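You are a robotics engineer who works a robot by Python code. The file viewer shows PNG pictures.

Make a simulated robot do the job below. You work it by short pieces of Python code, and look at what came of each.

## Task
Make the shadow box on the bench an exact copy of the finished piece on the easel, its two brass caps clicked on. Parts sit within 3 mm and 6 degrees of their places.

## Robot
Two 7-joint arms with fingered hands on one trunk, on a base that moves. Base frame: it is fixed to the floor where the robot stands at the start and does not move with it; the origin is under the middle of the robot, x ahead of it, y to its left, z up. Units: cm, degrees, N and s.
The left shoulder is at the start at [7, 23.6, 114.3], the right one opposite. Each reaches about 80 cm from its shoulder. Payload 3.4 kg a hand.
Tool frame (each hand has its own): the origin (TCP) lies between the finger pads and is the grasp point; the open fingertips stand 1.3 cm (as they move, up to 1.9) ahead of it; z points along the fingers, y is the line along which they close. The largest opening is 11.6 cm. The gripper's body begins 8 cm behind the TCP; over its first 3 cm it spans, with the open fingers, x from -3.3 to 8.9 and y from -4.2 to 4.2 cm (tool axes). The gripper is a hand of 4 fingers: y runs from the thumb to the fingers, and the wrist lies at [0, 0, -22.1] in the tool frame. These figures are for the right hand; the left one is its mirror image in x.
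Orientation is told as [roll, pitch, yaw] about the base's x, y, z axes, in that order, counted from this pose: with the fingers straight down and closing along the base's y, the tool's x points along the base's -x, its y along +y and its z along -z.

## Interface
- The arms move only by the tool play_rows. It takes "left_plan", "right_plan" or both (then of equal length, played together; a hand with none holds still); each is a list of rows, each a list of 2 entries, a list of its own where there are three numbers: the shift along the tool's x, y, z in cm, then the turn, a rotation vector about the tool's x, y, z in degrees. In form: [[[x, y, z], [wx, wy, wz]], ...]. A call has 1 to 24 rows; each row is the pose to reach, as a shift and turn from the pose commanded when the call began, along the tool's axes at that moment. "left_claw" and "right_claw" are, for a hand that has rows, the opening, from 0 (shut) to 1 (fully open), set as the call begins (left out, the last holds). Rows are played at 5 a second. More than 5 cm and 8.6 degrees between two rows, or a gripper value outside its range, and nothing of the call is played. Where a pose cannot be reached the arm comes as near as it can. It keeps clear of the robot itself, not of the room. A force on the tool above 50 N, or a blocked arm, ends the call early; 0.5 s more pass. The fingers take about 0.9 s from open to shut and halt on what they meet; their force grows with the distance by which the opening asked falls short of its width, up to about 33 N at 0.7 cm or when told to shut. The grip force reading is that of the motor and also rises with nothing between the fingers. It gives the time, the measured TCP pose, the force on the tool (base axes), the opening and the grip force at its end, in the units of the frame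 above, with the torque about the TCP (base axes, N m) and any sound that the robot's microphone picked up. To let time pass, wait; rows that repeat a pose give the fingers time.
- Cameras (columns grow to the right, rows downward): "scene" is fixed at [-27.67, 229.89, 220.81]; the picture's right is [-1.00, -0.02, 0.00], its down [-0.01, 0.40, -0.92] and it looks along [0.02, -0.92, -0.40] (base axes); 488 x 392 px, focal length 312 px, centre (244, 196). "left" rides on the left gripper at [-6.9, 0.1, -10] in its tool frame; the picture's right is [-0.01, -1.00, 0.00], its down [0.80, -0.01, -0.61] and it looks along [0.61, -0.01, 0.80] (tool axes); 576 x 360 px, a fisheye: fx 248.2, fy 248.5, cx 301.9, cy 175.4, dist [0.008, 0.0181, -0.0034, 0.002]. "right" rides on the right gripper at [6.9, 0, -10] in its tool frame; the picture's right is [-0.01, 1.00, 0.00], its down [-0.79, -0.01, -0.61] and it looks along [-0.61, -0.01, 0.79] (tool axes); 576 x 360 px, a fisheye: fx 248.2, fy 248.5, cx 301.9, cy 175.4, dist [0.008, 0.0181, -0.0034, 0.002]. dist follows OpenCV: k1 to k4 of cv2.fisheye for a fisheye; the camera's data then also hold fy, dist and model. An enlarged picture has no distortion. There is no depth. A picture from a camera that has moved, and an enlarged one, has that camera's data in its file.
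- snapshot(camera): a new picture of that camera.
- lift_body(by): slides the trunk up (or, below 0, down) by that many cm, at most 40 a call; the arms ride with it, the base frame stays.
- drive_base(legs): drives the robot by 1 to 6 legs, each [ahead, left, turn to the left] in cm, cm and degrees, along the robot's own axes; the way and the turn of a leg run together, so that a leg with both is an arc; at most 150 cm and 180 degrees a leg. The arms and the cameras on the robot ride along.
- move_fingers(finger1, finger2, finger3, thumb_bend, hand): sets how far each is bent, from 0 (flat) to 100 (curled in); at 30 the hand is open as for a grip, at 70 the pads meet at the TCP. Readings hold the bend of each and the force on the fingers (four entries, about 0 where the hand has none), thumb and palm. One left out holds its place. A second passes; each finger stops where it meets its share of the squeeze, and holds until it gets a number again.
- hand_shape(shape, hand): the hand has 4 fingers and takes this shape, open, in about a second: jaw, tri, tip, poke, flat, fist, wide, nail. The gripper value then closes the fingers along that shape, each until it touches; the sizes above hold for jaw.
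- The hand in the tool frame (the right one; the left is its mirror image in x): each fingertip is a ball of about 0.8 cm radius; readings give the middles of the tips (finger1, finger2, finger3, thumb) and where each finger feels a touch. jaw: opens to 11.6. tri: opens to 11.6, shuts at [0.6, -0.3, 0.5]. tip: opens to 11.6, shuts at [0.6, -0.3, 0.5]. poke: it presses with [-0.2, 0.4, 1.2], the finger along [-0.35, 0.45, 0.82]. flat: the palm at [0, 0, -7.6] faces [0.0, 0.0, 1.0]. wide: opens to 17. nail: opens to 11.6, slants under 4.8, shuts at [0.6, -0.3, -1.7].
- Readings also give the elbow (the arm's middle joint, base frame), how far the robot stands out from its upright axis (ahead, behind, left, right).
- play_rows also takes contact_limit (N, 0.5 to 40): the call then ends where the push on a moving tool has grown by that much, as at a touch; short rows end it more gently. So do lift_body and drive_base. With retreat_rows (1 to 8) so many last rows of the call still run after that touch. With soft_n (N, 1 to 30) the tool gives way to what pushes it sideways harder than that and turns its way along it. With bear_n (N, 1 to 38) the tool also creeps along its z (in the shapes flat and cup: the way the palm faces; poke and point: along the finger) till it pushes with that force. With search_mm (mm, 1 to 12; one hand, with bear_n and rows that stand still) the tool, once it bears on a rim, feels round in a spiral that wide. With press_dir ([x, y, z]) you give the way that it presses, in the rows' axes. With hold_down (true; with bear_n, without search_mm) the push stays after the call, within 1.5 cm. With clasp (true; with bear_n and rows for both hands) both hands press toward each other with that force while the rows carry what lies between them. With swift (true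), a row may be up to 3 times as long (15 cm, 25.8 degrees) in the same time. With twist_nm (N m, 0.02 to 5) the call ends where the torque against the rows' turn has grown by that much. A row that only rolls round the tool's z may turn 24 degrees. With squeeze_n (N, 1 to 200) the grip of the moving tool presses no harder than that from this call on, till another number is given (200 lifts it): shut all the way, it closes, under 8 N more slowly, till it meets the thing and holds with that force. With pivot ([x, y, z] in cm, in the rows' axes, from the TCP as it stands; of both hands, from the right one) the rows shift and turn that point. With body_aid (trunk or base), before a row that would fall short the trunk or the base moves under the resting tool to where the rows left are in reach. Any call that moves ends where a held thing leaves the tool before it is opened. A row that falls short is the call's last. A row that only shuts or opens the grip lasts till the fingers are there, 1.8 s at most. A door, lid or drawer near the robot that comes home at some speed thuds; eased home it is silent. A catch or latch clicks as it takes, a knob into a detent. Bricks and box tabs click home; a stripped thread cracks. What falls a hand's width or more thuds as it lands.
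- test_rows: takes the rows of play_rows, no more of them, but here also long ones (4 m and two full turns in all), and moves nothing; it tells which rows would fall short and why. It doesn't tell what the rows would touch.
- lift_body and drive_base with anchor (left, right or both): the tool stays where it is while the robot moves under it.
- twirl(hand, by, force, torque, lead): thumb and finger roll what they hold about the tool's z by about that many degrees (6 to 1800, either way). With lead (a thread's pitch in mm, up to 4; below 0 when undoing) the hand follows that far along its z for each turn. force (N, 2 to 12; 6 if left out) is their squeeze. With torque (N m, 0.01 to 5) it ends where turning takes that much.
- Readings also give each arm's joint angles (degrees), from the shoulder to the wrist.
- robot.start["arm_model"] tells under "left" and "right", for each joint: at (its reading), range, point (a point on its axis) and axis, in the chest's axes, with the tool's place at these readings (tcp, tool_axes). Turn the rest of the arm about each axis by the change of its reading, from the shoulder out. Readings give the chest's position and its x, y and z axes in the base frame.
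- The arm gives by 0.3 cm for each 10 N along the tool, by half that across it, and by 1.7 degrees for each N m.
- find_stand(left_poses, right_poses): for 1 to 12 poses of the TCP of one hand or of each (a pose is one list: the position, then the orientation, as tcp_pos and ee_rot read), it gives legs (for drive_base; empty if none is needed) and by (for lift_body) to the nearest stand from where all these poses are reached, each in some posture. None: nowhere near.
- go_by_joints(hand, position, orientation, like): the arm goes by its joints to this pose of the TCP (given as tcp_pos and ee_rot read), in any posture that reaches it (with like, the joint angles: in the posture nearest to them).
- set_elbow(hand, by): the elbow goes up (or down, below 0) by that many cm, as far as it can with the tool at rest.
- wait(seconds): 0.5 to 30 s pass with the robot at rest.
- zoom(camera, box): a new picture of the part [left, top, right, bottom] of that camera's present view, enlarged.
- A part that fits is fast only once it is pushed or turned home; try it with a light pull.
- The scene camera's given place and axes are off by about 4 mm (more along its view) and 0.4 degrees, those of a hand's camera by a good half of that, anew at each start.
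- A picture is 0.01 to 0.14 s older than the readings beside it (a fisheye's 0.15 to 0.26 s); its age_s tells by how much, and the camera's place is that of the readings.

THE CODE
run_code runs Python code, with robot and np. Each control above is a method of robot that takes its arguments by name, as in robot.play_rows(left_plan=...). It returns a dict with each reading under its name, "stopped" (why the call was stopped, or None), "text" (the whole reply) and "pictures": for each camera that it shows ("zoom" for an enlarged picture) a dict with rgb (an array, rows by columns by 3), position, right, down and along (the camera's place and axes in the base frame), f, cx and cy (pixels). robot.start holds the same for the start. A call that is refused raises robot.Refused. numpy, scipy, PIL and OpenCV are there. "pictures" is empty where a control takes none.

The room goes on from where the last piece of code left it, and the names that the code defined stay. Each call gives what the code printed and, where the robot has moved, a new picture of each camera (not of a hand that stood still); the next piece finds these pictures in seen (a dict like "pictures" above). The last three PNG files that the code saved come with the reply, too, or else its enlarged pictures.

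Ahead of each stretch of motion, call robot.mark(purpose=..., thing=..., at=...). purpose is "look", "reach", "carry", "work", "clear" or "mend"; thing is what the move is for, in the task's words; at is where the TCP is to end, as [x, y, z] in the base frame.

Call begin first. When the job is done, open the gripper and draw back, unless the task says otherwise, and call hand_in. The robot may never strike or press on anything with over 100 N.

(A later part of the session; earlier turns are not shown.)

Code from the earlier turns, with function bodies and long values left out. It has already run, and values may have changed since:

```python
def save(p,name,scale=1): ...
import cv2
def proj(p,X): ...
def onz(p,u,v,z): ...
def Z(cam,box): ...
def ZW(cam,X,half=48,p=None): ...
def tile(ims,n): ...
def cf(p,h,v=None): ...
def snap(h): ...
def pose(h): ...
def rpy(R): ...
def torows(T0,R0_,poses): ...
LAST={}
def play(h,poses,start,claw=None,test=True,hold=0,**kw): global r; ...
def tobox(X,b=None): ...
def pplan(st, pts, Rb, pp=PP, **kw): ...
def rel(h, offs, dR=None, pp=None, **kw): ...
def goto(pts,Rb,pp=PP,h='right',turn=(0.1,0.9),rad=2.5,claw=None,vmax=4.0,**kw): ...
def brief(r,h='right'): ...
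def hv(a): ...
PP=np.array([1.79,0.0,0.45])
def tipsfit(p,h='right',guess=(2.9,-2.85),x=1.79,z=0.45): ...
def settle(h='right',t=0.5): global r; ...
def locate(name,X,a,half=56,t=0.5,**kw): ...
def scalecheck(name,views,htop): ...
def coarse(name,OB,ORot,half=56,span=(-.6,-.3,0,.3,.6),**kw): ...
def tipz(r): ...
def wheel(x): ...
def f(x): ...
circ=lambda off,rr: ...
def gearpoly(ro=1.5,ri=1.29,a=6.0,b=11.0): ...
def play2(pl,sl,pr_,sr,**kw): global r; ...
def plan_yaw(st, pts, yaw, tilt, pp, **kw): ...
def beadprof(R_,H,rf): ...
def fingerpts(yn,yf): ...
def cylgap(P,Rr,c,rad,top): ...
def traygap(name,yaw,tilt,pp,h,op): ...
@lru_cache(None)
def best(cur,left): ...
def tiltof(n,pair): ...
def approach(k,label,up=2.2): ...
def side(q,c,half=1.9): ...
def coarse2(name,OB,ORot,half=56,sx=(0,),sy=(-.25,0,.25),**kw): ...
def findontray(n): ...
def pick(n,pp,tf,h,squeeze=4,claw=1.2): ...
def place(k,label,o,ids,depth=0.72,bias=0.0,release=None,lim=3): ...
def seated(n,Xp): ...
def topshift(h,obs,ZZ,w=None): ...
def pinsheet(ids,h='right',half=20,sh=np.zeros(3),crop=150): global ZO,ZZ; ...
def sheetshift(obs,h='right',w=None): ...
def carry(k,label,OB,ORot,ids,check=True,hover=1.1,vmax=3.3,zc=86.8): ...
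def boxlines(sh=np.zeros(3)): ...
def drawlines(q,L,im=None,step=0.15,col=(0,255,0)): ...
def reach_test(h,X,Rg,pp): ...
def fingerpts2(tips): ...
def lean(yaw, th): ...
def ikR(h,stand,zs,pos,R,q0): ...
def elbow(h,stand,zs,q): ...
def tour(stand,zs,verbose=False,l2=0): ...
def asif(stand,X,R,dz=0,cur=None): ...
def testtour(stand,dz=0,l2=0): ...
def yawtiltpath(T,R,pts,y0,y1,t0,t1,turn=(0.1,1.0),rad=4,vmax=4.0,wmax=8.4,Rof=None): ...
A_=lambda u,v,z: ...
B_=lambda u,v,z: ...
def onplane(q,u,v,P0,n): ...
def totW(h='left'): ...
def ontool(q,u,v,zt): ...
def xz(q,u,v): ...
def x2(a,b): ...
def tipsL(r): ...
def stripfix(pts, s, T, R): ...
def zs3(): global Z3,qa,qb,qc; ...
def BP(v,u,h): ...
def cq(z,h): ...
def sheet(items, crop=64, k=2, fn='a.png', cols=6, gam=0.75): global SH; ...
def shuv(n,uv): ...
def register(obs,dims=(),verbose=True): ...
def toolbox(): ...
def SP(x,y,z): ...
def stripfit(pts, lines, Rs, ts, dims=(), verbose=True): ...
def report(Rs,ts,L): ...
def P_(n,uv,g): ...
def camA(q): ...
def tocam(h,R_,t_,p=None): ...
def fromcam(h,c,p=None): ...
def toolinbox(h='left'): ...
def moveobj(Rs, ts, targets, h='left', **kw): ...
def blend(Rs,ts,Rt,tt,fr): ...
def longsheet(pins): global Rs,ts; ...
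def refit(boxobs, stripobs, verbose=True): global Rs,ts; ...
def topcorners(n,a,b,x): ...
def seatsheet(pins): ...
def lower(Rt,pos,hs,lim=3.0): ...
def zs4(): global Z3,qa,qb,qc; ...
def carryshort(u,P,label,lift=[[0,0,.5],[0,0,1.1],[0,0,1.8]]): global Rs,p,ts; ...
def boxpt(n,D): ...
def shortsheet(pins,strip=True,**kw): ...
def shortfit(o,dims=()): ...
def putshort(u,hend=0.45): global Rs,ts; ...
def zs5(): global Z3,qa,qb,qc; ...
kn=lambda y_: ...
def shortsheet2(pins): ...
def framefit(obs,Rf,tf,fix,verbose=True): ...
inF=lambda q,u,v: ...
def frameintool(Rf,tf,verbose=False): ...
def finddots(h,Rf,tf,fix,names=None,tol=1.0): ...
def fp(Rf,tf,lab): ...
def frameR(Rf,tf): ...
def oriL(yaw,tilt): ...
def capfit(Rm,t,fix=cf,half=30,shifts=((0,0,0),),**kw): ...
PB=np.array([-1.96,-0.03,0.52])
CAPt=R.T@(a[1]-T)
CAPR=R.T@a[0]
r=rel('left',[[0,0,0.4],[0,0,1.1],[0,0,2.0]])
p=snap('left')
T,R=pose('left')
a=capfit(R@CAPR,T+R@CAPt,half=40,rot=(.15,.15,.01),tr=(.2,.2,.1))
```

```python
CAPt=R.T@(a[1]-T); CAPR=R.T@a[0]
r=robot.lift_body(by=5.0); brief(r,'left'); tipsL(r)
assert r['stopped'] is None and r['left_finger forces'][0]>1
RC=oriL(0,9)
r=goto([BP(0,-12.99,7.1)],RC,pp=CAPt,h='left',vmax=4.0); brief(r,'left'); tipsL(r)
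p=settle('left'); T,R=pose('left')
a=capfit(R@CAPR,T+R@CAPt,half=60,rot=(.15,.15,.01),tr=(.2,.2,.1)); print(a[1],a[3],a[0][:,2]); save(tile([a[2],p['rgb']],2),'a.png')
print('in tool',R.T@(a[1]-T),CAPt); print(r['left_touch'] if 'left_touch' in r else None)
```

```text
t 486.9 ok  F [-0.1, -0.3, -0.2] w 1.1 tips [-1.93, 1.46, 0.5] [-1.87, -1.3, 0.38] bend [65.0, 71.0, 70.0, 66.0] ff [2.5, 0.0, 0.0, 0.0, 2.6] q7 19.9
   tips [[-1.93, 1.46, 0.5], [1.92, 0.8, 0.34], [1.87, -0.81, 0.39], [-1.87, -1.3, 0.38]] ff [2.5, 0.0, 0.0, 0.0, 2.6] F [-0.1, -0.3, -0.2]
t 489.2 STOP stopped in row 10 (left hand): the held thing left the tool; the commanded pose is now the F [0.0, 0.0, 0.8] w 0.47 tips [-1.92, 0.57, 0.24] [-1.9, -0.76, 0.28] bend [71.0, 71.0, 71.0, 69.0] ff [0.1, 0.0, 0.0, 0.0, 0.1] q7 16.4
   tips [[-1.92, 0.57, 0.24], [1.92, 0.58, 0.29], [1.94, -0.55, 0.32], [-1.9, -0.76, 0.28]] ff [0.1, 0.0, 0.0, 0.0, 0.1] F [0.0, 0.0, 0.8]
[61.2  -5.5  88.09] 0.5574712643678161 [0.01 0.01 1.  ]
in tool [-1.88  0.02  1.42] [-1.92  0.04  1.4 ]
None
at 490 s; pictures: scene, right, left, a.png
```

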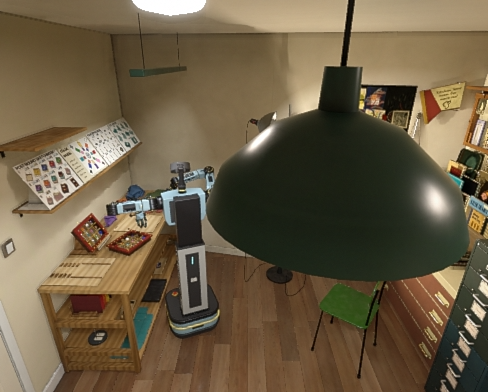

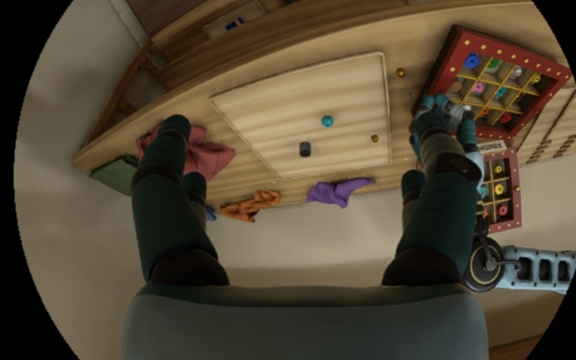

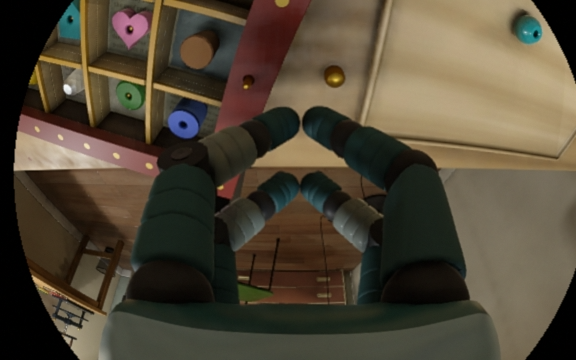

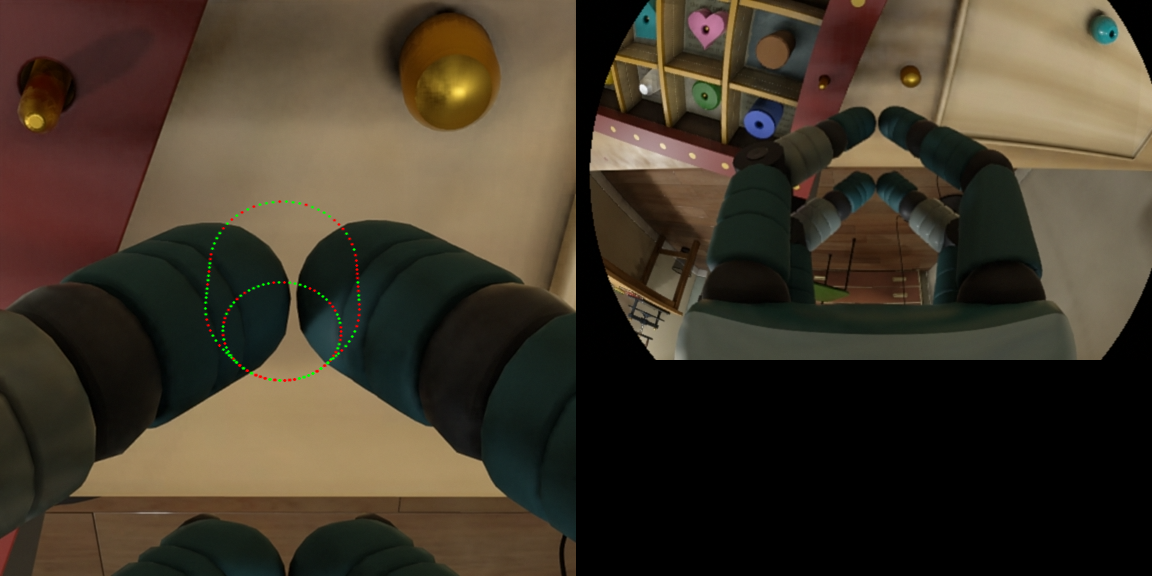

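```python
import linecache,re
ks=sorted([k for k in linecache.cache if re.fullmatch(r'code\d+',k)],key=lambda k:int(k[4:]))
print(len(ks))
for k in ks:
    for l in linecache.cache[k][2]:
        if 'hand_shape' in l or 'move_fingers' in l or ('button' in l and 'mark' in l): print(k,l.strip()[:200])
pl=snap('left'); X=onz(cf(pl,'left'),334,76,81.0); print(X)
a=capfit(np.eye(3),X-[0,0,0.55],half=24,rot=(.05,.05,.01),tr=(.4,.4,.3)); print(a[1],a[3],a[0][:,2])
pr=snap('right'); z=Z('right',[381,53,421,93]); save(tile([a[2],z['rgb']],2),'a.png')
```

```text
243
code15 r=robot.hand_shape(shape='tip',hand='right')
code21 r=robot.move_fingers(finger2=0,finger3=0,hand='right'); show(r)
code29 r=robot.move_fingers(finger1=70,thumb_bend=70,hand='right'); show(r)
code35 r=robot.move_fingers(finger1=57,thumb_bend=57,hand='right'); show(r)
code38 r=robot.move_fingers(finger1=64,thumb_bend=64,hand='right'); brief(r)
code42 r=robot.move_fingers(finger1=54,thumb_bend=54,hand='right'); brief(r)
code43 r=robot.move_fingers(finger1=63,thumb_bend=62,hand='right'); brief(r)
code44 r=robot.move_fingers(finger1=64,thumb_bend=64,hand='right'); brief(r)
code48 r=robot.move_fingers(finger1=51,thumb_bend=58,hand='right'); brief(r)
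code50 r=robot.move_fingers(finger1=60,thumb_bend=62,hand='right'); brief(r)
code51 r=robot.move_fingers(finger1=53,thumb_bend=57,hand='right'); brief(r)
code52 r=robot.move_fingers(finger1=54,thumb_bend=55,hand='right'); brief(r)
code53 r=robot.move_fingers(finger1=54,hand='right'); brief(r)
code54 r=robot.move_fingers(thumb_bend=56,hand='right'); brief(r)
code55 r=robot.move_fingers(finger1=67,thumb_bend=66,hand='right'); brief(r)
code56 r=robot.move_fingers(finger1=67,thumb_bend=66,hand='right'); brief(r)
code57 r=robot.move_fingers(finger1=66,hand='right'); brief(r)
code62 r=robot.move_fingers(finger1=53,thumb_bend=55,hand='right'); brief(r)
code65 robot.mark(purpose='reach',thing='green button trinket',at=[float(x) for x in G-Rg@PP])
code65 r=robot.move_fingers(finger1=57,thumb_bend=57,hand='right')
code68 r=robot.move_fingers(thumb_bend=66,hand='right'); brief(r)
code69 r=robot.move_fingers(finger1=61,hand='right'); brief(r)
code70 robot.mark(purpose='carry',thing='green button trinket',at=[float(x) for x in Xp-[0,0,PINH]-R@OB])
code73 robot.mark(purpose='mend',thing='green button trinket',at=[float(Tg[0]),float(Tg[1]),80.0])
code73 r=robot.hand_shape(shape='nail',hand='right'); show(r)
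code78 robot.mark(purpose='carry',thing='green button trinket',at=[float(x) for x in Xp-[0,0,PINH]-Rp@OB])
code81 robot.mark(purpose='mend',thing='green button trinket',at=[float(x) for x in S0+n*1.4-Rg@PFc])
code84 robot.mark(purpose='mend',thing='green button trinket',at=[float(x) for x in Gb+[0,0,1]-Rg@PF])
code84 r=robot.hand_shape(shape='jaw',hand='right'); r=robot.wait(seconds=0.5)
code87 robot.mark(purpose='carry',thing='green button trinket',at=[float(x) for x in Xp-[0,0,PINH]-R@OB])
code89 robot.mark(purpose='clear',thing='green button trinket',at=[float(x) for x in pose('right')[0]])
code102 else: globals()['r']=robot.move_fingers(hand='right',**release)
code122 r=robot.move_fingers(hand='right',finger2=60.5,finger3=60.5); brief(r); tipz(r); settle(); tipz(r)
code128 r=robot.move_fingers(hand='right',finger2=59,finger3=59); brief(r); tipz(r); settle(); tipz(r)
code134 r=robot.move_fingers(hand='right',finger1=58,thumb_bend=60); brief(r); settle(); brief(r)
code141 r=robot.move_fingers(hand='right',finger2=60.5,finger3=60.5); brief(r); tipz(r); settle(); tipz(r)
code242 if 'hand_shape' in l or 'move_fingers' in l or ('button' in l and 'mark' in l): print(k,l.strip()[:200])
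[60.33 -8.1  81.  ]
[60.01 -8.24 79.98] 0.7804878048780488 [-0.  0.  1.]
at 490 s; pictures: a.png
```

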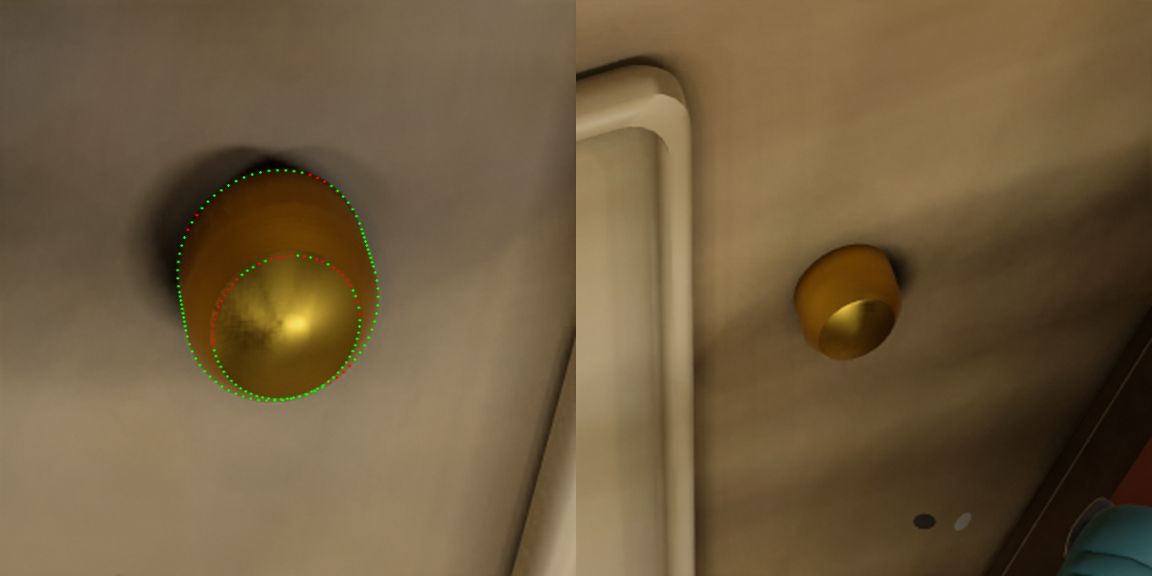

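```python
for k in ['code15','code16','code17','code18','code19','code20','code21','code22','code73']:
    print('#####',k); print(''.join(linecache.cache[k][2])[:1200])
print(PP)
CAP=a[1].copy(); print(tobox(CAP))
q=cf(pl,'left')
for uv in [(376,60),(370,100),(364,135),(385,20),(366,60),(360,100)]:
    print(uv,onz(q,*uv,81.1))
save(Z('left',[270,0,430,160]),'a.png')
```

```text
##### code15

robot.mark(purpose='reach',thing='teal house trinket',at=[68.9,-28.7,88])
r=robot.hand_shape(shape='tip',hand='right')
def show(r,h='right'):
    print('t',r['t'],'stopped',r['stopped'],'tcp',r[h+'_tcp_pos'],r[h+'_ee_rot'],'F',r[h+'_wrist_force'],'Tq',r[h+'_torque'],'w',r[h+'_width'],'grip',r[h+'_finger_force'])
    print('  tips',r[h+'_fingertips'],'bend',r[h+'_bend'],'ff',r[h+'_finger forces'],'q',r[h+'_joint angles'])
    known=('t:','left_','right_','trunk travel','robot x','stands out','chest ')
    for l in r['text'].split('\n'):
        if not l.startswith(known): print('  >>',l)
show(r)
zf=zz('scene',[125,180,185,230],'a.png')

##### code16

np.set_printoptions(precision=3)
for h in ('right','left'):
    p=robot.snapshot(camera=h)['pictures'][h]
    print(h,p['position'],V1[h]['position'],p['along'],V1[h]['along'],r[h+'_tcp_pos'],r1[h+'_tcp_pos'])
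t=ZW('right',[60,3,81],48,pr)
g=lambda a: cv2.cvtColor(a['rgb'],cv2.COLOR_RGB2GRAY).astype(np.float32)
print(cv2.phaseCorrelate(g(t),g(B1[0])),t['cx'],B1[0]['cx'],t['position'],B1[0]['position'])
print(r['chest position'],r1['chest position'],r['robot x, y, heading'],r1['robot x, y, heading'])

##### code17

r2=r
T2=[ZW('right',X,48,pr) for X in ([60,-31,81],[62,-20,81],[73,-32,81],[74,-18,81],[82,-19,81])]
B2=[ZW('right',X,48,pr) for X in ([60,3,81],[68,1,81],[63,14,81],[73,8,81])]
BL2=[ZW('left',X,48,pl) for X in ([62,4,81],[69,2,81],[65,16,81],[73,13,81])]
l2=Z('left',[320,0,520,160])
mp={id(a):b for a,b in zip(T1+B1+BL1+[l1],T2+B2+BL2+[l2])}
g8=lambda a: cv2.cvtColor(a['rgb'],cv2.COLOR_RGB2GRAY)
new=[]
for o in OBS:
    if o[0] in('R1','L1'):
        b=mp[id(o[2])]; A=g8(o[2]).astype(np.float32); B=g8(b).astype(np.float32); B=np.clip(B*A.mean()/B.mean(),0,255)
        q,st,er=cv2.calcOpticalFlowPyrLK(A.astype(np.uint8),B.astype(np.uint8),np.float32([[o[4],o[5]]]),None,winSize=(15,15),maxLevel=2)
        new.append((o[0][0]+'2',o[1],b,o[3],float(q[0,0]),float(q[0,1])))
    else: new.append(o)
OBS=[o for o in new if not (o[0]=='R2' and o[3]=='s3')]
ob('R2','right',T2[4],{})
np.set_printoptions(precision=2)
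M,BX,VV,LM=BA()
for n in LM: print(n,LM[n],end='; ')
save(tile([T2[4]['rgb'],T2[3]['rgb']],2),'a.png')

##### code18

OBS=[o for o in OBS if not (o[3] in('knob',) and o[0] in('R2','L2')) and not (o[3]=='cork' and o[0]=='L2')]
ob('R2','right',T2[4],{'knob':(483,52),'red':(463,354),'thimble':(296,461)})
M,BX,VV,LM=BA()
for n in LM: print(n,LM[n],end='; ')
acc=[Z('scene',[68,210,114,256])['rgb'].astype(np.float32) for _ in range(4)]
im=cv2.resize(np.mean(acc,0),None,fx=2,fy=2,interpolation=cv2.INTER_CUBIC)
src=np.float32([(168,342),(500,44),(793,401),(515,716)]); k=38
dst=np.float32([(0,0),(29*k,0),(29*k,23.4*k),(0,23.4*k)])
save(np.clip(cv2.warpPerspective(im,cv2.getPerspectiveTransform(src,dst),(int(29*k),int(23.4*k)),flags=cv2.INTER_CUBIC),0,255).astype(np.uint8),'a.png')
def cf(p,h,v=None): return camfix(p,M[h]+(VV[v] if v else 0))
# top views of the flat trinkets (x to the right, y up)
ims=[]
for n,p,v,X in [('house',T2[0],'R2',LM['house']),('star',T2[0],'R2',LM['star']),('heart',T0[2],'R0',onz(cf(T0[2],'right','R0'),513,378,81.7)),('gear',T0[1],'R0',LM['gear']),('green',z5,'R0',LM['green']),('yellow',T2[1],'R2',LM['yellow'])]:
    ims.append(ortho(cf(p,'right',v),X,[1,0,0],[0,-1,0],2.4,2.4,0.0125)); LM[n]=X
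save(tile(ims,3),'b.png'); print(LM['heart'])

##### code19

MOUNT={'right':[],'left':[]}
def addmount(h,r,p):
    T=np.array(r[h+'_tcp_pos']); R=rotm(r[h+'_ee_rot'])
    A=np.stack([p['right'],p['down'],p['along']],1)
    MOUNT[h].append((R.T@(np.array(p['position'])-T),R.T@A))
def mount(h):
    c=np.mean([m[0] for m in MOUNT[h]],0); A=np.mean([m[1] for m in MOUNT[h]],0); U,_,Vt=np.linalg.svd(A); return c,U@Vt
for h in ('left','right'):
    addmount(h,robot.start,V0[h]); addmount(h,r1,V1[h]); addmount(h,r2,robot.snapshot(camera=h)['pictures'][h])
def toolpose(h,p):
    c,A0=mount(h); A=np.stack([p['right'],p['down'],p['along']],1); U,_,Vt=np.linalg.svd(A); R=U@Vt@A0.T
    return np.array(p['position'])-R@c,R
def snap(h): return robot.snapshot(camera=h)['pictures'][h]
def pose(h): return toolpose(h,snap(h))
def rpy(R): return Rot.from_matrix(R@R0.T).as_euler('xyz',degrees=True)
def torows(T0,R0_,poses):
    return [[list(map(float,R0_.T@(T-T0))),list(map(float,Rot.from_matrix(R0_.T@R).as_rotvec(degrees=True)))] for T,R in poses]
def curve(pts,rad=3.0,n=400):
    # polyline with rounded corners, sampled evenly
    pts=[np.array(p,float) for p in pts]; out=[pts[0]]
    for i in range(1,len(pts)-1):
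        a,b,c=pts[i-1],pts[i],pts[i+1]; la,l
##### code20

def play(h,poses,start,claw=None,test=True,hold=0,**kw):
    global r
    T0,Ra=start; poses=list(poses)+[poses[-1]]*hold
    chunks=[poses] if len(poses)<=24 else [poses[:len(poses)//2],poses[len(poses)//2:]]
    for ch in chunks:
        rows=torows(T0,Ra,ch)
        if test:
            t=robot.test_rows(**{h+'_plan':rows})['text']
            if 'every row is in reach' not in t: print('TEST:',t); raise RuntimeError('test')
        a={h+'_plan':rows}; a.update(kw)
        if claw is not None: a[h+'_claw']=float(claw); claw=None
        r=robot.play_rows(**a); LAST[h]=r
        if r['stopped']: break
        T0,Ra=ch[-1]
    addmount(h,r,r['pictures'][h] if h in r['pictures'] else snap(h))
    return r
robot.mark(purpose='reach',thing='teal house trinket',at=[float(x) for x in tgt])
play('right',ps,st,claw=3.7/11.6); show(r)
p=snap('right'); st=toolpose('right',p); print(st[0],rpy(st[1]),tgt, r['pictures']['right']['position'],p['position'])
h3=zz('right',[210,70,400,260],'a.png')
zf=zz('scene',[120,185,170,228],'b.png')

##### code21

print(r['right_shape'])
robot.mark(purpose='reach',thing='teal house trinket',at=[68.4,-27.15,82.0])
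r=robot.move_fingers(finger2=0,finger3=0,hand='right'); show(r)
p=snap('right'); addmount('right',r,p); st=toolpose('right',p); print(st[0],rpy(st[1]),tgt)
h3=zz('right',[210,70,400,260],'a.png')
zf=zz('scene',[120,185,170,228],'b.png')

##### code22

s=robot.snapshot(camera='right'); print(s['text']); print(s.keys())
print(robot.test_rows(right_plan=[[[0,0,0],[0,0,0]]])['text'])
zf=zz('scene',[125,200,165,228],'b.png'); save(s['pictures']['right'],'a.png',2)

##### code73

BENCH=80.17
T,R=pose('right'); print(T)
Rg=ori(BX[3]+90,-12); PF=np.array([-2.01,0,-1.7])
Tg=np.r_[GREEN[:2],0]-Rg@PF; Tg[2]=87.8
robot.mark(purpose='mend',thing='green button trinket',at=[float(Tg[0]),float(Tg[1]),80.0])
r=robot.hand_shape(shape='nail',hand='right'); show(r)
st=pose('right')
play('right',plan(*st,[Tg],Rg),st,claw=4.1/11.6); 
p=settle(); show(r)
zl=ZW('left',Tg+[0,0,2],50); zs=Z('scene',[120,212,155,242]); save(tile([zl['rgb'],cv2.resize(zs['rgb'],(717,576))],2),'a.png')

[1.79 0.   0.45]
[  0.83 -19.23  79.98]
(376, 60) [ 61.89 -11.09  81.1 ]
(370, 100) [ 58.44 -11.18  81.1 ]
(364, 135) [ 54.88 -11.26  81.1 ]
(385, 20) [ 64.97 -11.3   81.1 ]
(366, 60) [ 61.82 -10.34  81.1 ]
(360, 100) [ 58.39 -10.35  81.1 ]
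at 490 s; pictures: a.png
```

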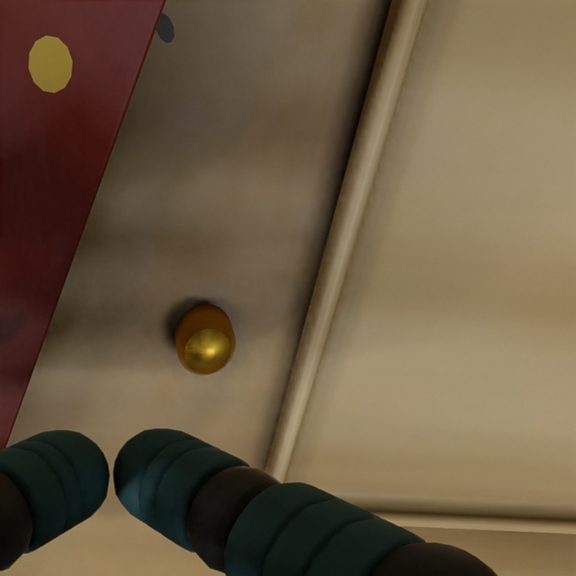

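```python
CAP=np.array([60.1,-8.2,80.15]); PFn=np.array([1.95,0,-1.7]); RG=oriL(-105,-17)
robot.mark(purpose='mend',thing='first brass cap',at=[float(x) for x in CAP+[0,0,0.85]-RG@PFn])
st=pose('left'); P0=st[0]+st[1]@PFn; print(P0)
ps=pplan(st,[np.r_[CAP[:2]+[0,-0.3],88.6],np.r_[CAP[:2],83.6]],RG,pp=PFn,turn=(0.0,0.7),rad=2.0,vmax=2.0)
print(len(ps))
for T_,R_ in ps: print(np.round(T_+R_@PFn,1),np.round(rpy(R_)))
print(robot.test_rows(left_plan=torows(*st,ps))['text'])
```

```text
[57.91 -5.49 91.77]
22
[58.  -5.5 91.7] [-1.  9. -1.]
[58.1 -5.7 91.5] [-2.  8. -6.]
[58.3 -6.  91.2] [ -3.   6. -13.]
[58.5 -6.3 90.9] [ -4.   4. -21.]
[58.7 -6.6 90.6] [ -5.   2. -29.]
[59.  -6.9 90.3] [ -6.   0. -36.]
[59.2 -7.2 89.9] [ -7.  -2. -44.]
[59.4 -7.5 89.6] [ -7.  -4. -51.]
[59.6 -7.8 89.2] [ -7.  -6. -59.]
[59.8 -8.  88.8] [ -6.  -8. -67.]
[59.9 -8.2 88.4] [ -5. -10. -74.]
[60.  -8.3 87.9] [ -4. -12. -82.]
[60.1 -8.4 87.4] [ -3. -14. -90.]
[60.1 -8.4 86.9] [ -2. -16. -98.]
[60.1 -8.4 86.4] [   0.  -17. -105.]
[60.1 -8.3 85.9] [   0.  -17. -105.]
[60.1 -8.3 85.4] [   0.  -17. -105.]
[60.1 -8.3 85. ] [   0.  -17. -105.]
[60.1 -8.3 84.5] [   0.  -17. -105.]
[60.1 -8.2 84. ] [   0.  -17. -105.]
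[60.1 -8.2 83.7] [   0.  -17. -105.]
[60.1 -8.2 83.6] [   0.  -17. -105.]
every row is in reach
left fingertips at the last pose, as now bent (base frame): [[60.0, -12.5, 82.8], [61.0, -9.0, 81.5], [59.0, -8.5, 81.5], [58.1, -12.0, 82.6]]
at 490 s; pictures: scene
```

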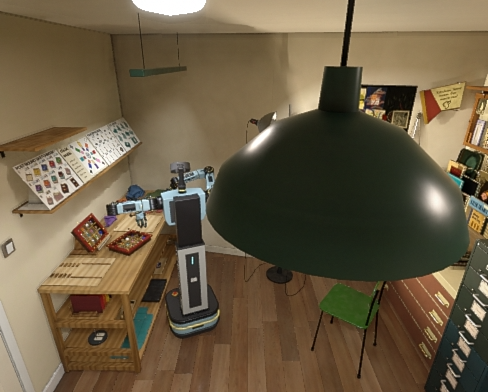

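```python
r=robot.hand_shape(shape='nail',hand='left'); tipsL(r)
st=pose('left')
ps=pplan(st,[np.r_[CAP[:2]+[0,-0.3],88.6],np.r_[CAP[:2],83.3]],RG,pp=PFn,turn=(0.0,0.7),rad=2.0,vmax=2.0)
r=play('left',ps,st,claw=2.7/11.6); brief(r,'left')
p=settle('left'); tipsL(r); T,R=pose('left'); print(T+R@PFn)
a=capfit(np.eye(3),CAP,half=40,rot=(.01,.01,.01),tr=(.4,.4,.1)); print(a[1],a[3]); print('in tool',R.T@(a[1]-T))
z=ZW('right',CAP+[0,0,2.5],30); save(tile([a[2],z['rgb']],2),'a.png')
```

```text
tips [[-1.89, 6.24, 0.51], [1.91, 6.3, 0.6], [1.96, -6.3, 0.65], [-1.84, -6.34, 0.51]] ff [0.0, 0.0, 0.0, 0.0, 0.1] F [0.3, -1.0, -0.2]
t 495.4 ok  F [0.0, 1.0, 0.3] w 2.68 tips [-1.89, 2.06, -1.8] [-1.77, -2.09, -1.72] bend [65.0, 66.0, 65.0, 48.0] ff [0.0, 0.0, 0.0, 0.0, 0.1] q7 -77.3
   tips [[-1.89, 2.06, -1.8], [1.9, 2.13, -1.83], [1.83, -2.09, -1.77], [-1.77, -2.09, -1.72]] ff [0.0, 0.1, 0.0, 0.0, 0.0] F [0.6, -0.5, -0.3]
[60.32 -8.23 83.44]
[60.11 -8.22 80.27] 0.7471264367816092
in tool [ 2.83 -0.22  1.35]
at 496 s; pictures: scene, left, a.png
```

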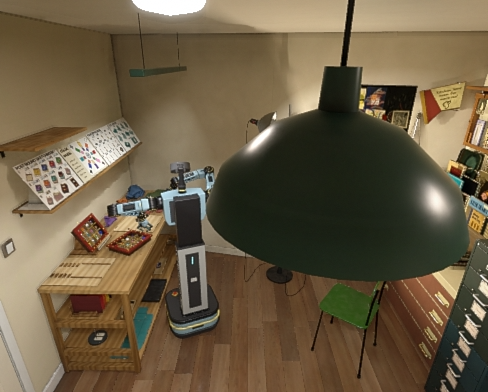

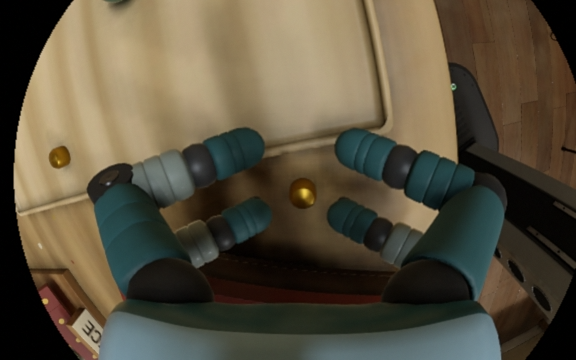

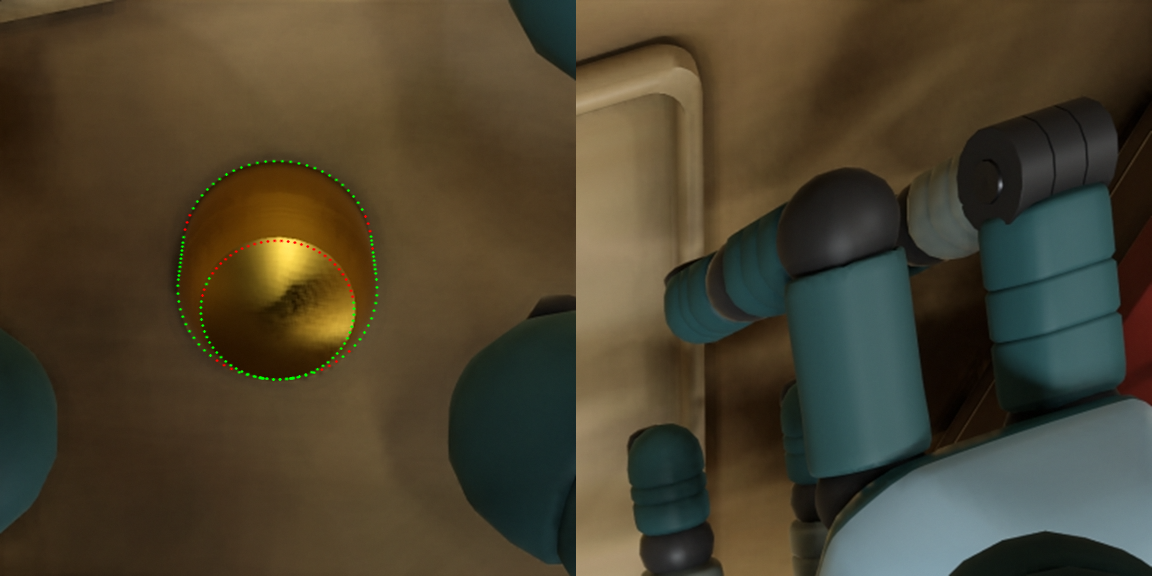

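```python
PFn=np.array([1.87,0.02,-1.8]); Cc=a[1].copy(); d=Cc+[0,0,0.85]-(T+R@PFn); print(d)
r=rel('left',[[d[0]*.7,d[1]*.7,d[2]*.3],[d[0],d[1],d[2]*.6],[d[0],d[1],d[2]+0.4],[d[0],d[1],d[2]+0.15],[d[0],d[1],d[2]],[d[0],d[1],d[2]-0.15],[d[0],d[1],d[2]-0.3]],contact_limit=2.5); brief(r,'left')
p=settle('left'); T,R=pose('left'); print(T+R@PFn, r['left_mean force']); tipsL(r); print(r.get('left_touch'))
a=capfit(np.eye(3),Cc,half=36,rot=(.01,.01,.01),tr=(.4,.4,.1)); print(a[1],a[3]); z=ZW('right',CAP+[0,0,1],20); save(tile([a[2],z['rgb']],2),'a.png')
print('in tool',R.T@(a[1]-T), 'ball - base',T+R@PFn-a[1])
```

```text
[-0.22  0.06 -2.45]
t 498.0 STOP stopped in row 7 (left hand): the force on the tool changed by as much as was asked; the c F [0.6, 0.0, 1.4] w 2.67 tips [-1.89, 2.06, -1.8] [-1.78, -2.08, -1.88] bend [65.0, 66.0, 65.0, 48.0] ff [0.0, 0.0, 0.0, 0.1, 1.1] q7 -75.7
[60.07 -8.05 81.23] [0.56, 0.16, 1.31]
   tips [[-1.89, 2.06, -1.8], [1.9, 2.13, -1.83], [1.83, -2.09, -1.77], [-1.84, -2.05, -1.72]] ff [0.1, 0.0, 0.0, 0.1, 1.2] F [0.7, -0.4, 0.3]
[None, None, None, [-1.42, -2.04, -0.8]]
[59.96 -8.1  80.18] 0.6954022988505747
in tool [ 2.1  -0.07 -0.77] ball - base [0.11 0.05 1.05]
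at 499 s; pictures: scene, left, a.png
```

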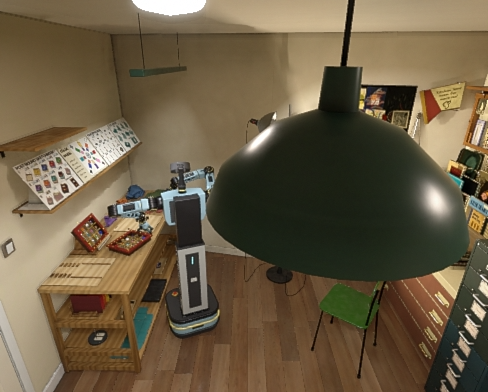

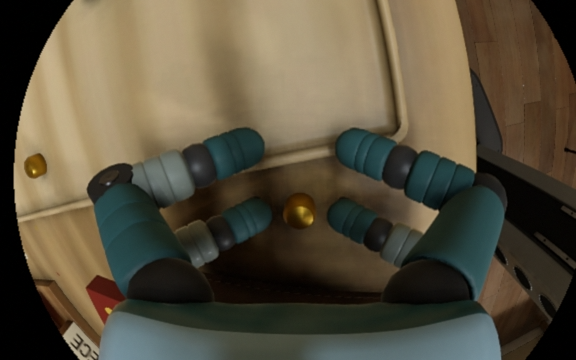

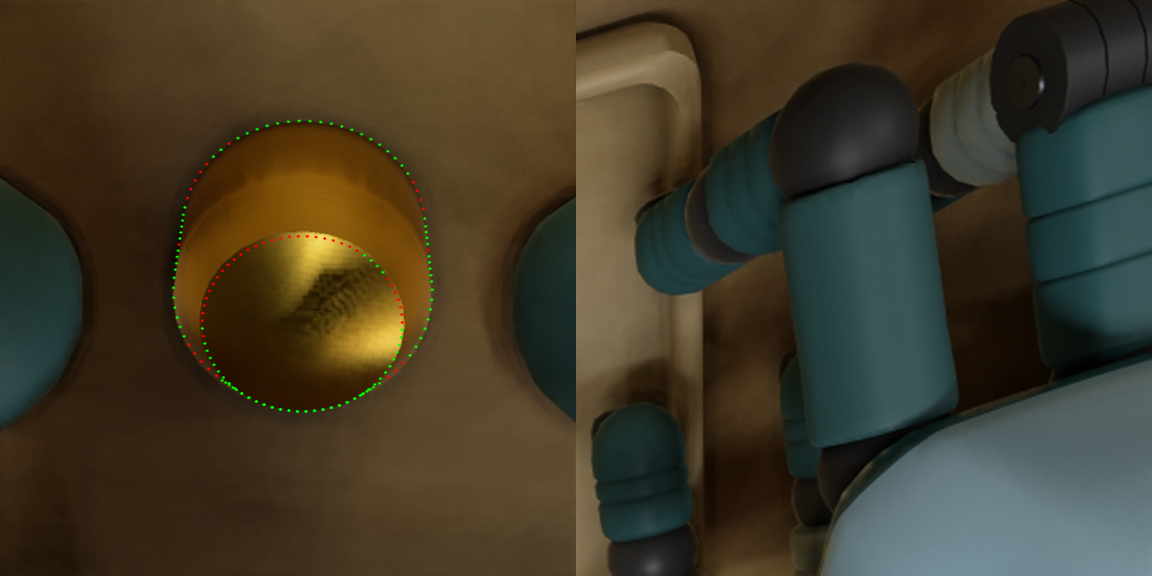

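```python
def boost(z,g=0.55):
    im=z['rgb'].astype(float)/255; im=im/np.percentile(im,98); return (np.clip(im,0,1)**g*255).astype(np.uint8)
def zavg(cam,box,n=4):
    zs=[Z(cam,box) for _ in range(n)]; z=dict(zs[0]); z['rgb']=np.mean([q['rgb'].astype(float) for q in zs],0).astype(np.uint8); return z
ims=[boost(zavg('left',b)) for b in ([240,182,300,242],[305,182,365,242],[225,115,285,175],[320,115,380,175])]
save(tile(ims,2),'a.png')
pr=snap('right'); uv=proj(pr,T+R@np.array([-1.85,0,-1.5]))[0]; print(uv)
save(boost(zavg('right',[uv[0]-18,uv[1]-18,uv[0]+18,uv[1]+18])),'b.png')
```

```text
[382.49  79.87]
at 499 s; pictures: a.png, b.png
```

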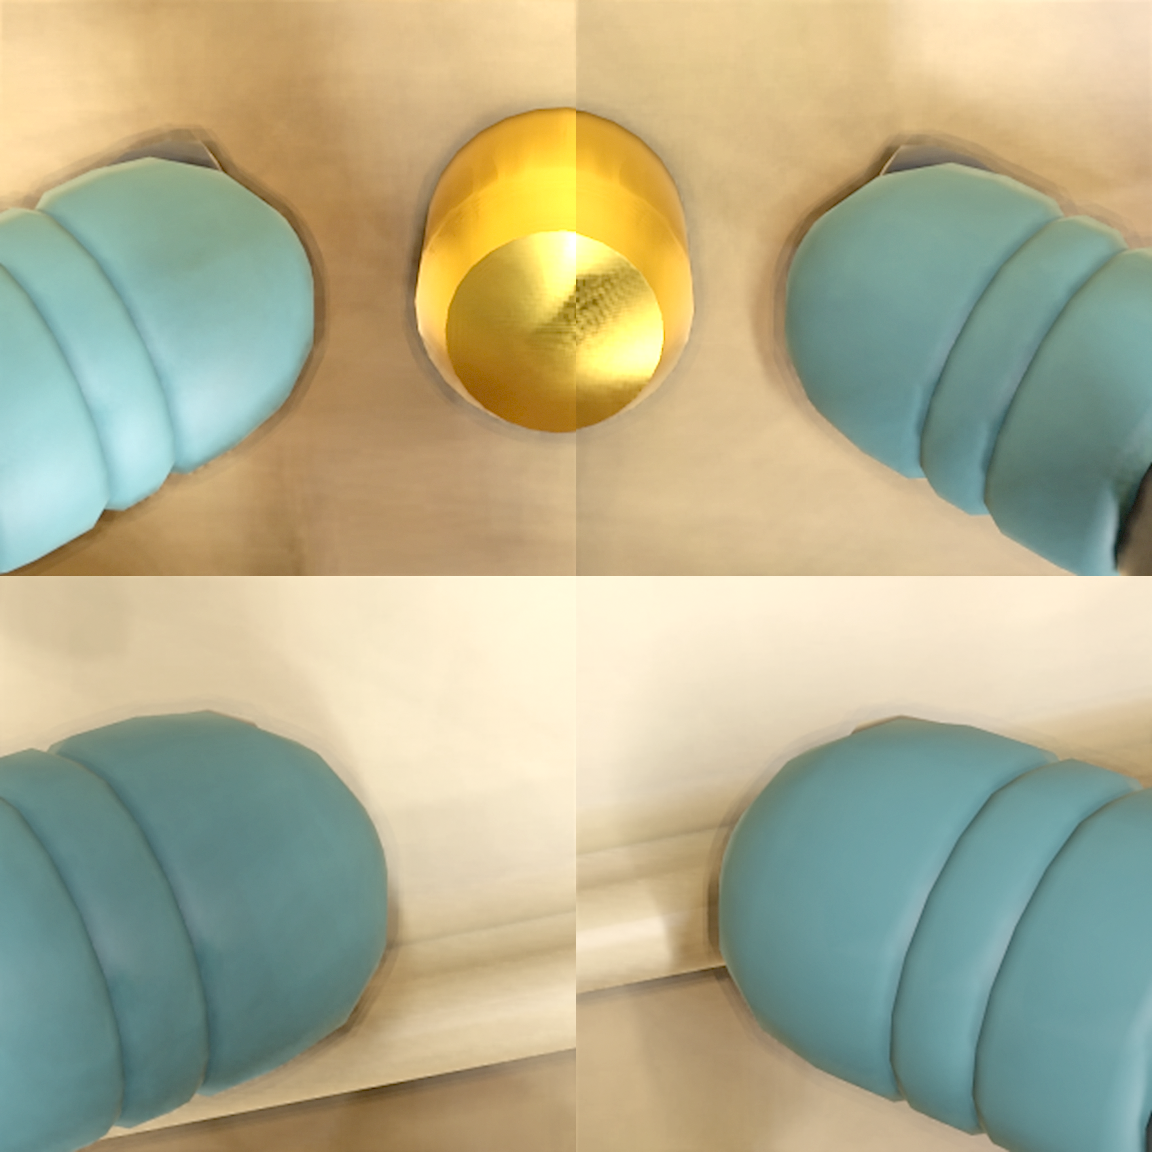

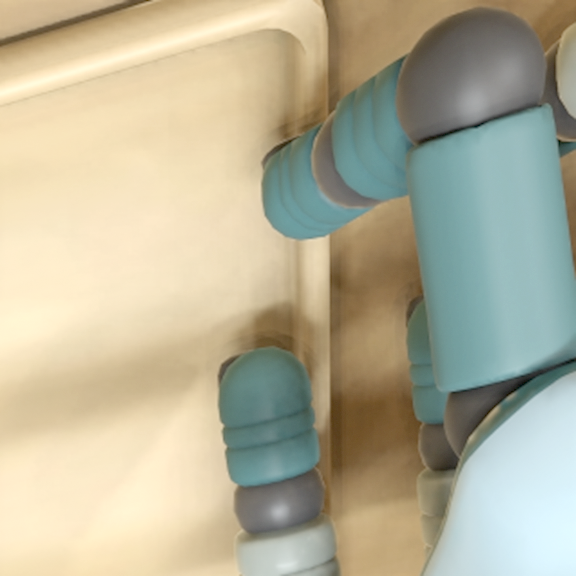

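```python
p=snap('left'); T,R=pose('left')
print('touch',T+R@np.array([-1.42,-2.04,-0.8]),'cam',cf(p,'left')['position'])
z1=zavg('left',[262,120,342,200]); z2=zavg('left',[350,60,430,140]); z3=zavg('left',[20,170,100,250])
save(tile([boost(z1,0.8),boost(z2,0.8),boost(z3,0.8)],2),'a.png')
q=cf(z1,'left')
# profile across the rim, on the plane z=80.9
for x in (59.0,59.8,60.6):
    ys=np.arange(-12.2,-10.2,0.05); uv=proj(q,np.stack([0*ys+x,ys,0*ys+80.9],1)); g=cv2.GaussianBlur(z1['rgb'].astype(np.float32).mean(2),(0,0),1.5)
    print(x,[ (round(y,2),int(g[int(v),int(u)])) for y,(u,v) in zip(ys,uv) if 0<=u<576 and 0<=v<576][::2])
```

```text
touch [ 57.19 -10.84  81.23] cam [ 58.38 -13.78  91.43]
59.0 [(np.float64(-12.2), 132), (np.float64(-12.1), 129), (np.float64(-12.0), 127), (np.float64(-11.9), 127), (np.float64(-11.8), 123), (np.float64(-11.7), 119), (np.float64(-11.6), 116), (np.float64(-11.5), 110), (np.float64(-11.4), 98), (np.float64(-11.3), 94), (np.float64(-11.2), 82), (np.float64(-11.1), 86), (np.float64(-11.0), 105), (np.float64(-10.9), 125), (np.float64(-10.8), 116), (np.float64(-10.7), 109), (np.float64(-10.6), 60), (np.float64(-10.5), 72), (np.float64(-10.4), 77), (np.float64(-10.3), 76)]
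59.8 [(np.float64(-12.2), 127), (np.float64(-12.1), 126), (np.float64(-12.0), 119), (np.float64(-11.9), 118), (np.float64(-11.8), 114), (np.float64(-11.7), 111), (np.float64(-11.6), 107), (np.float64(-11.5), 101), (np.float64(-11.4), 85), (np.float64(-11.3), 84), (np.float64(-11.2), 69), (np.float64(-11.1), 89), (np.float64(-11.0), 109), (np.float64(-10.9), 119), (np.float64(-10.8), 113), (np.float64(-10.7), 95), (np.float64(-10.6), 59), (np.float64(-10.5), 69), (np.float64(-10.4), 75), (np.float64(-10.3), 74)]
60.6 [(np.float64(-12.2), 86), (np.float64(-12.1), 63), (np.float64(-12.0), 43), (np.float64(-11.9), 42), (np.float64(-11.8), 48), (np.float64(-11.7), 64), (np.float64(-11.6), 55), (np.float64(-11.5), 61), (np.float64(-11.4), 61), (np.float64(-11.3), 60), (np.float64(-11.2), 63), (np.float64(-11.1), 75), (np.float64(-11.0), 88), (np.float64(-10.9), 88), (np.float64(-10.8), 83), (np.float64(-10.7), 48), (np.float64(-10.6), 38), (np.float64(-10.5), 46), (np.float64(-10.4), 51), (np.float64(-10.3), 50)]
at 499 s; pictures: a.png
```

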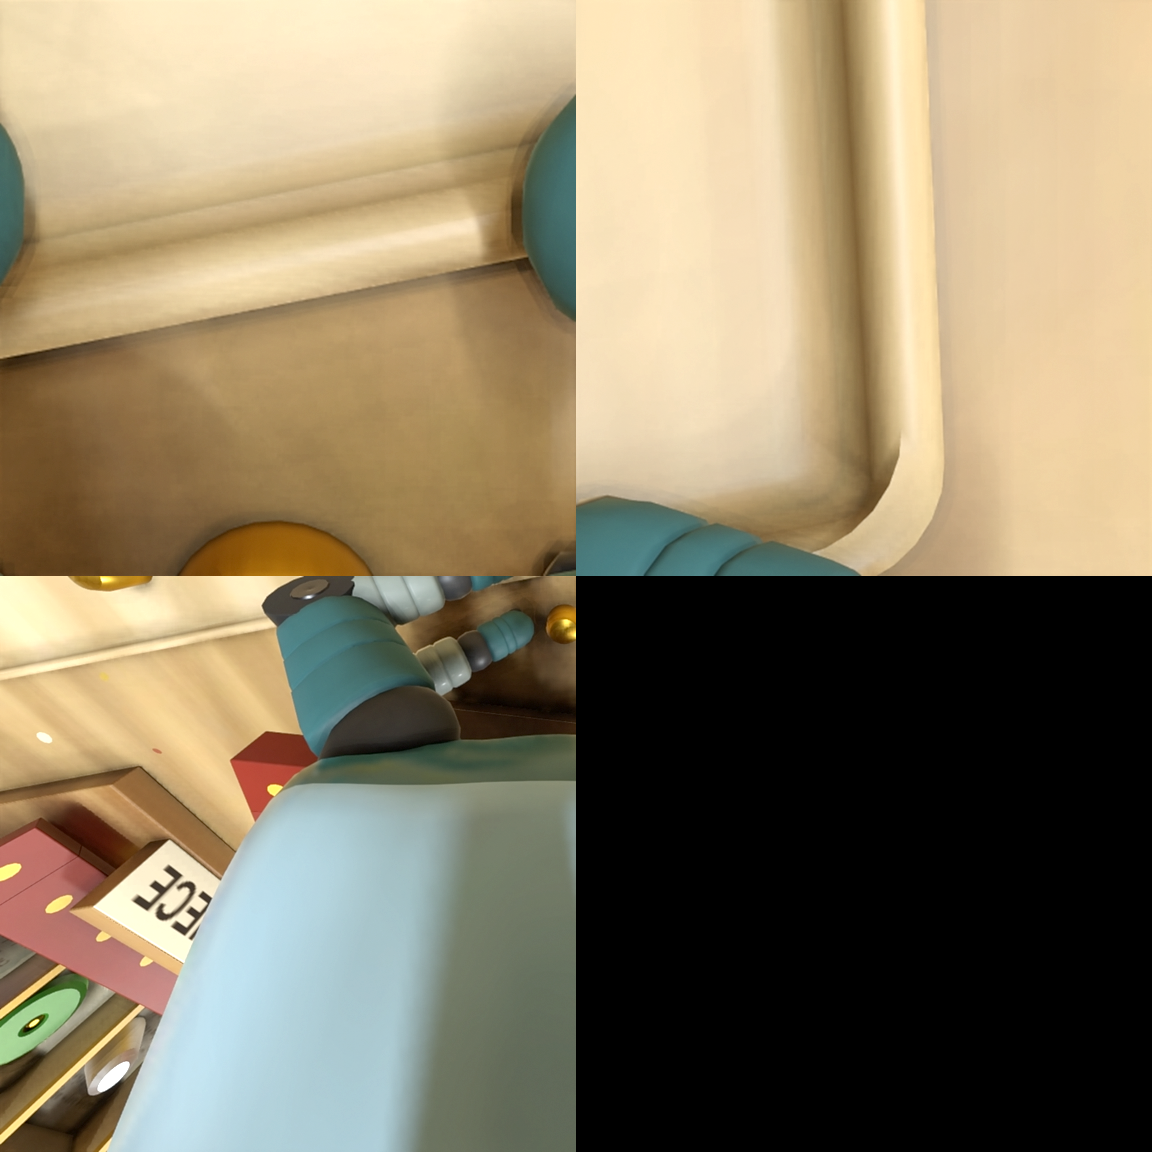

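```python
Cc=a[1].copy(); dn=(R.T@[0,0,-1]).tolist(); s_=(R.T@np.array([-0.1,-0.05,-0.05])).tolist()
r=robot.play_rows(left_plan=[[s_,[0,0,0]]]*3,bear_n=4,press_dir=dn); brief(r,'left'); tipsL(r)
r=robot.play_rows(left_plan=[[[0,0,0],[0,0,0]]]*4,left_claw=0.5/11.6,squeeze_n=5,bear_n=4,press_dir=dn); brief(r,'left'); tipsL(r); print(r.get('left_touch'))
p=snap('left'); T,R=pose('left')
a=capfit(np.eye(3),Cc,half=36,rot=(.1,.1,.01),tr=(.3,.3,.1)); print(a[1],a[3],a[0][:,2]); save(tile([a[2],p['rgb']],2),'a.png')
def ballmid(r,i=(1,2)): return np.mean([r['left_fingertips'][k] for k in i],0)
print('in tool',R.T@(a[1]-T), 'ball - base',T+R@ballmid(r)-a[1])
```

```text
t 499.3 ok  F [0.6, 0.1, 4.0] w 2.71 tips [-1.89, 2.06, -1.8] [-1.84, -2.19, -1.63] bend [65.0, 66.0, 65.0, 48.0] ff [0.0, 0.0, 0.1, 0.0, 3.3] q7 -75.9
   tips [[-1.89, 2.06, -1.8], [1.9, 2.13, -1.83], [1.83, -2.09, -1.77], [-1.84, -2.19, -1.63]] ff [0.0, 0.0, 0.1, 0.0, 3.3] F [0.6, 0.1, 4.0]
t 505.1 ok  F [0.0, -0.3, 1.0] w 1.34 tips [-1.92, 1.07, -2.0] [-1.9, -1.42, -1.88] bend [74.0, 72.0, 72.0, 48.0] ff [0.0, 2.8, 2.7, 0.0, 0.2] q7 -75.4
   tips [[-1.92, 1.07, -2.0], [1.99, 1.24, -1.86], [1.87, -1.32, -1.89], [-1.9, -1.42, -1.88]] ff [0.0, 2.8, 2.7, 0.0, 0.2] F [0.0, -0.3, 1.0]
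[None, [2.0, 0.77, -1.59], [2.0, -0.79, -1.62], None]
[59.91 -8.1  80.05] 0.7298850574712644 [-0.  0.  1.]
in tool [ 2.33 -0.04 -0.79] ball - base [-0.03 -0.07  1.15]
at 506 s; pictures: scene, left, a.png
```

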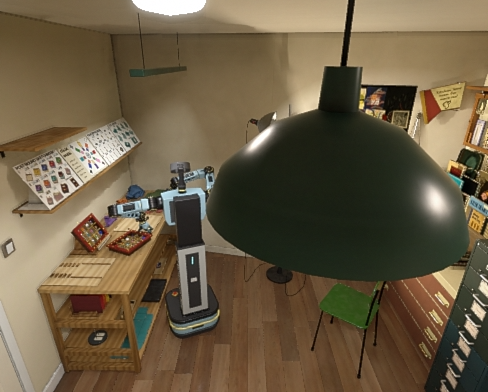

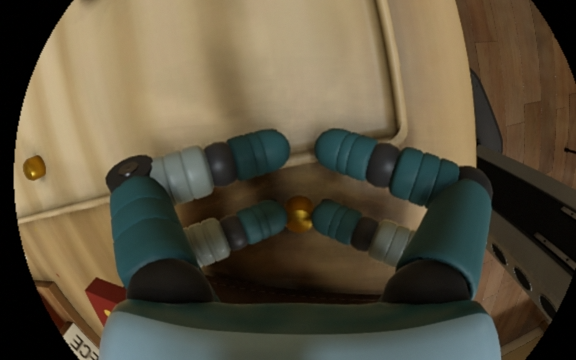

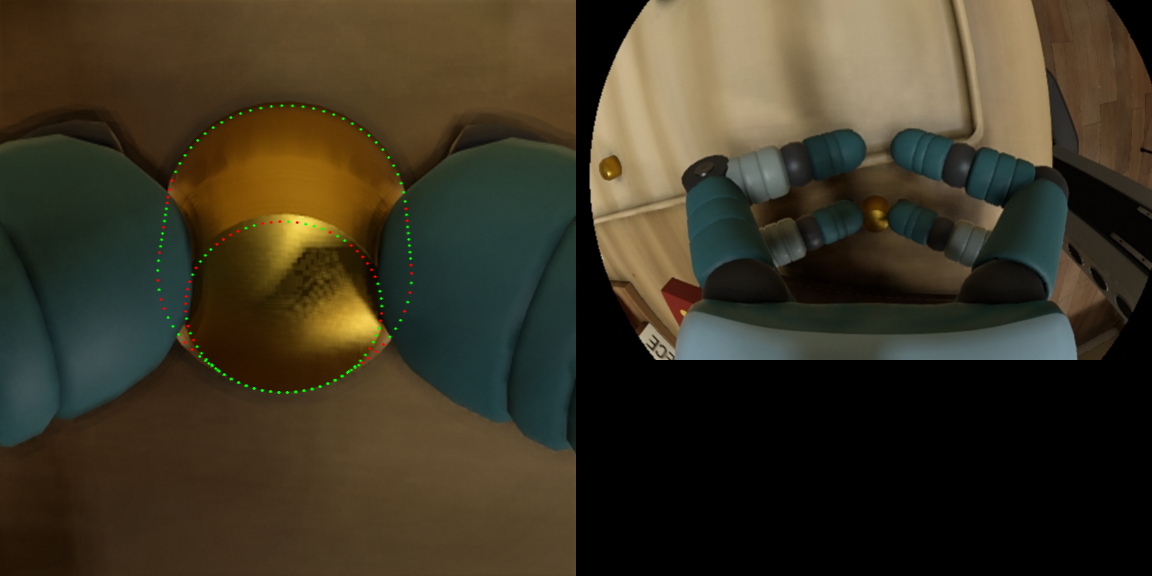

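```python
Cc=a[1].copy()
r=rel('left',[[0,0,-0.12],[0,0,-0.24],[0,0,-0.33]],hold=2,contact_limit=9); brief(r,'left'); tipsL(r); print(r.get('left_touch'))
p=snap('left'); T,R=pose('left')
a=capfit(np.eye(3),Cc,half=36,rot=(.1,.1,.01),tr=(.3,.3,.1)); print(a[1],a[3],a[0][:,2]); save(tile([a[2],p['rgb']],2),'a.png')
print('in tool',R.T@(a[1]-T), 'ball - base',T+R@ballmid(r)-a[1])
```

```text
t 509.4 ok  F [-0.2, -2.1, 8.1] w 1.35 tips [-1.92, 1.07, -2.0] [-1.91, -1.32, -1.83] bend [74.0, 72.0, 72.0, 48.0] ff [0.1, 5.7, 5.2, 0.0, 2.1] q7 -75.4
   tips [[-1.92, 1.07, -2.0], [1.91, 1.41, -1.91], [1.87, -1.32, -1.89], [-1.91, -1.32, -1.83]] ff [0.1, 5.7, 5.2, 0.0, 2.1] F [-0.2, -2.1, 8.1]
[None, [1.87, 0.75, -1.74], [2.02, -0.81, -1.83], [-1.39, -1.13, -1.13]]
[59.98 -8.02 80.07] 0.6724137931034483 [-0.  0.  1.]
in tool [ 2.29 -0.01 -0.97] ball - base [ 0.02 -0.12  1.  ]
at 510 s; pictures: scene, a.png
```

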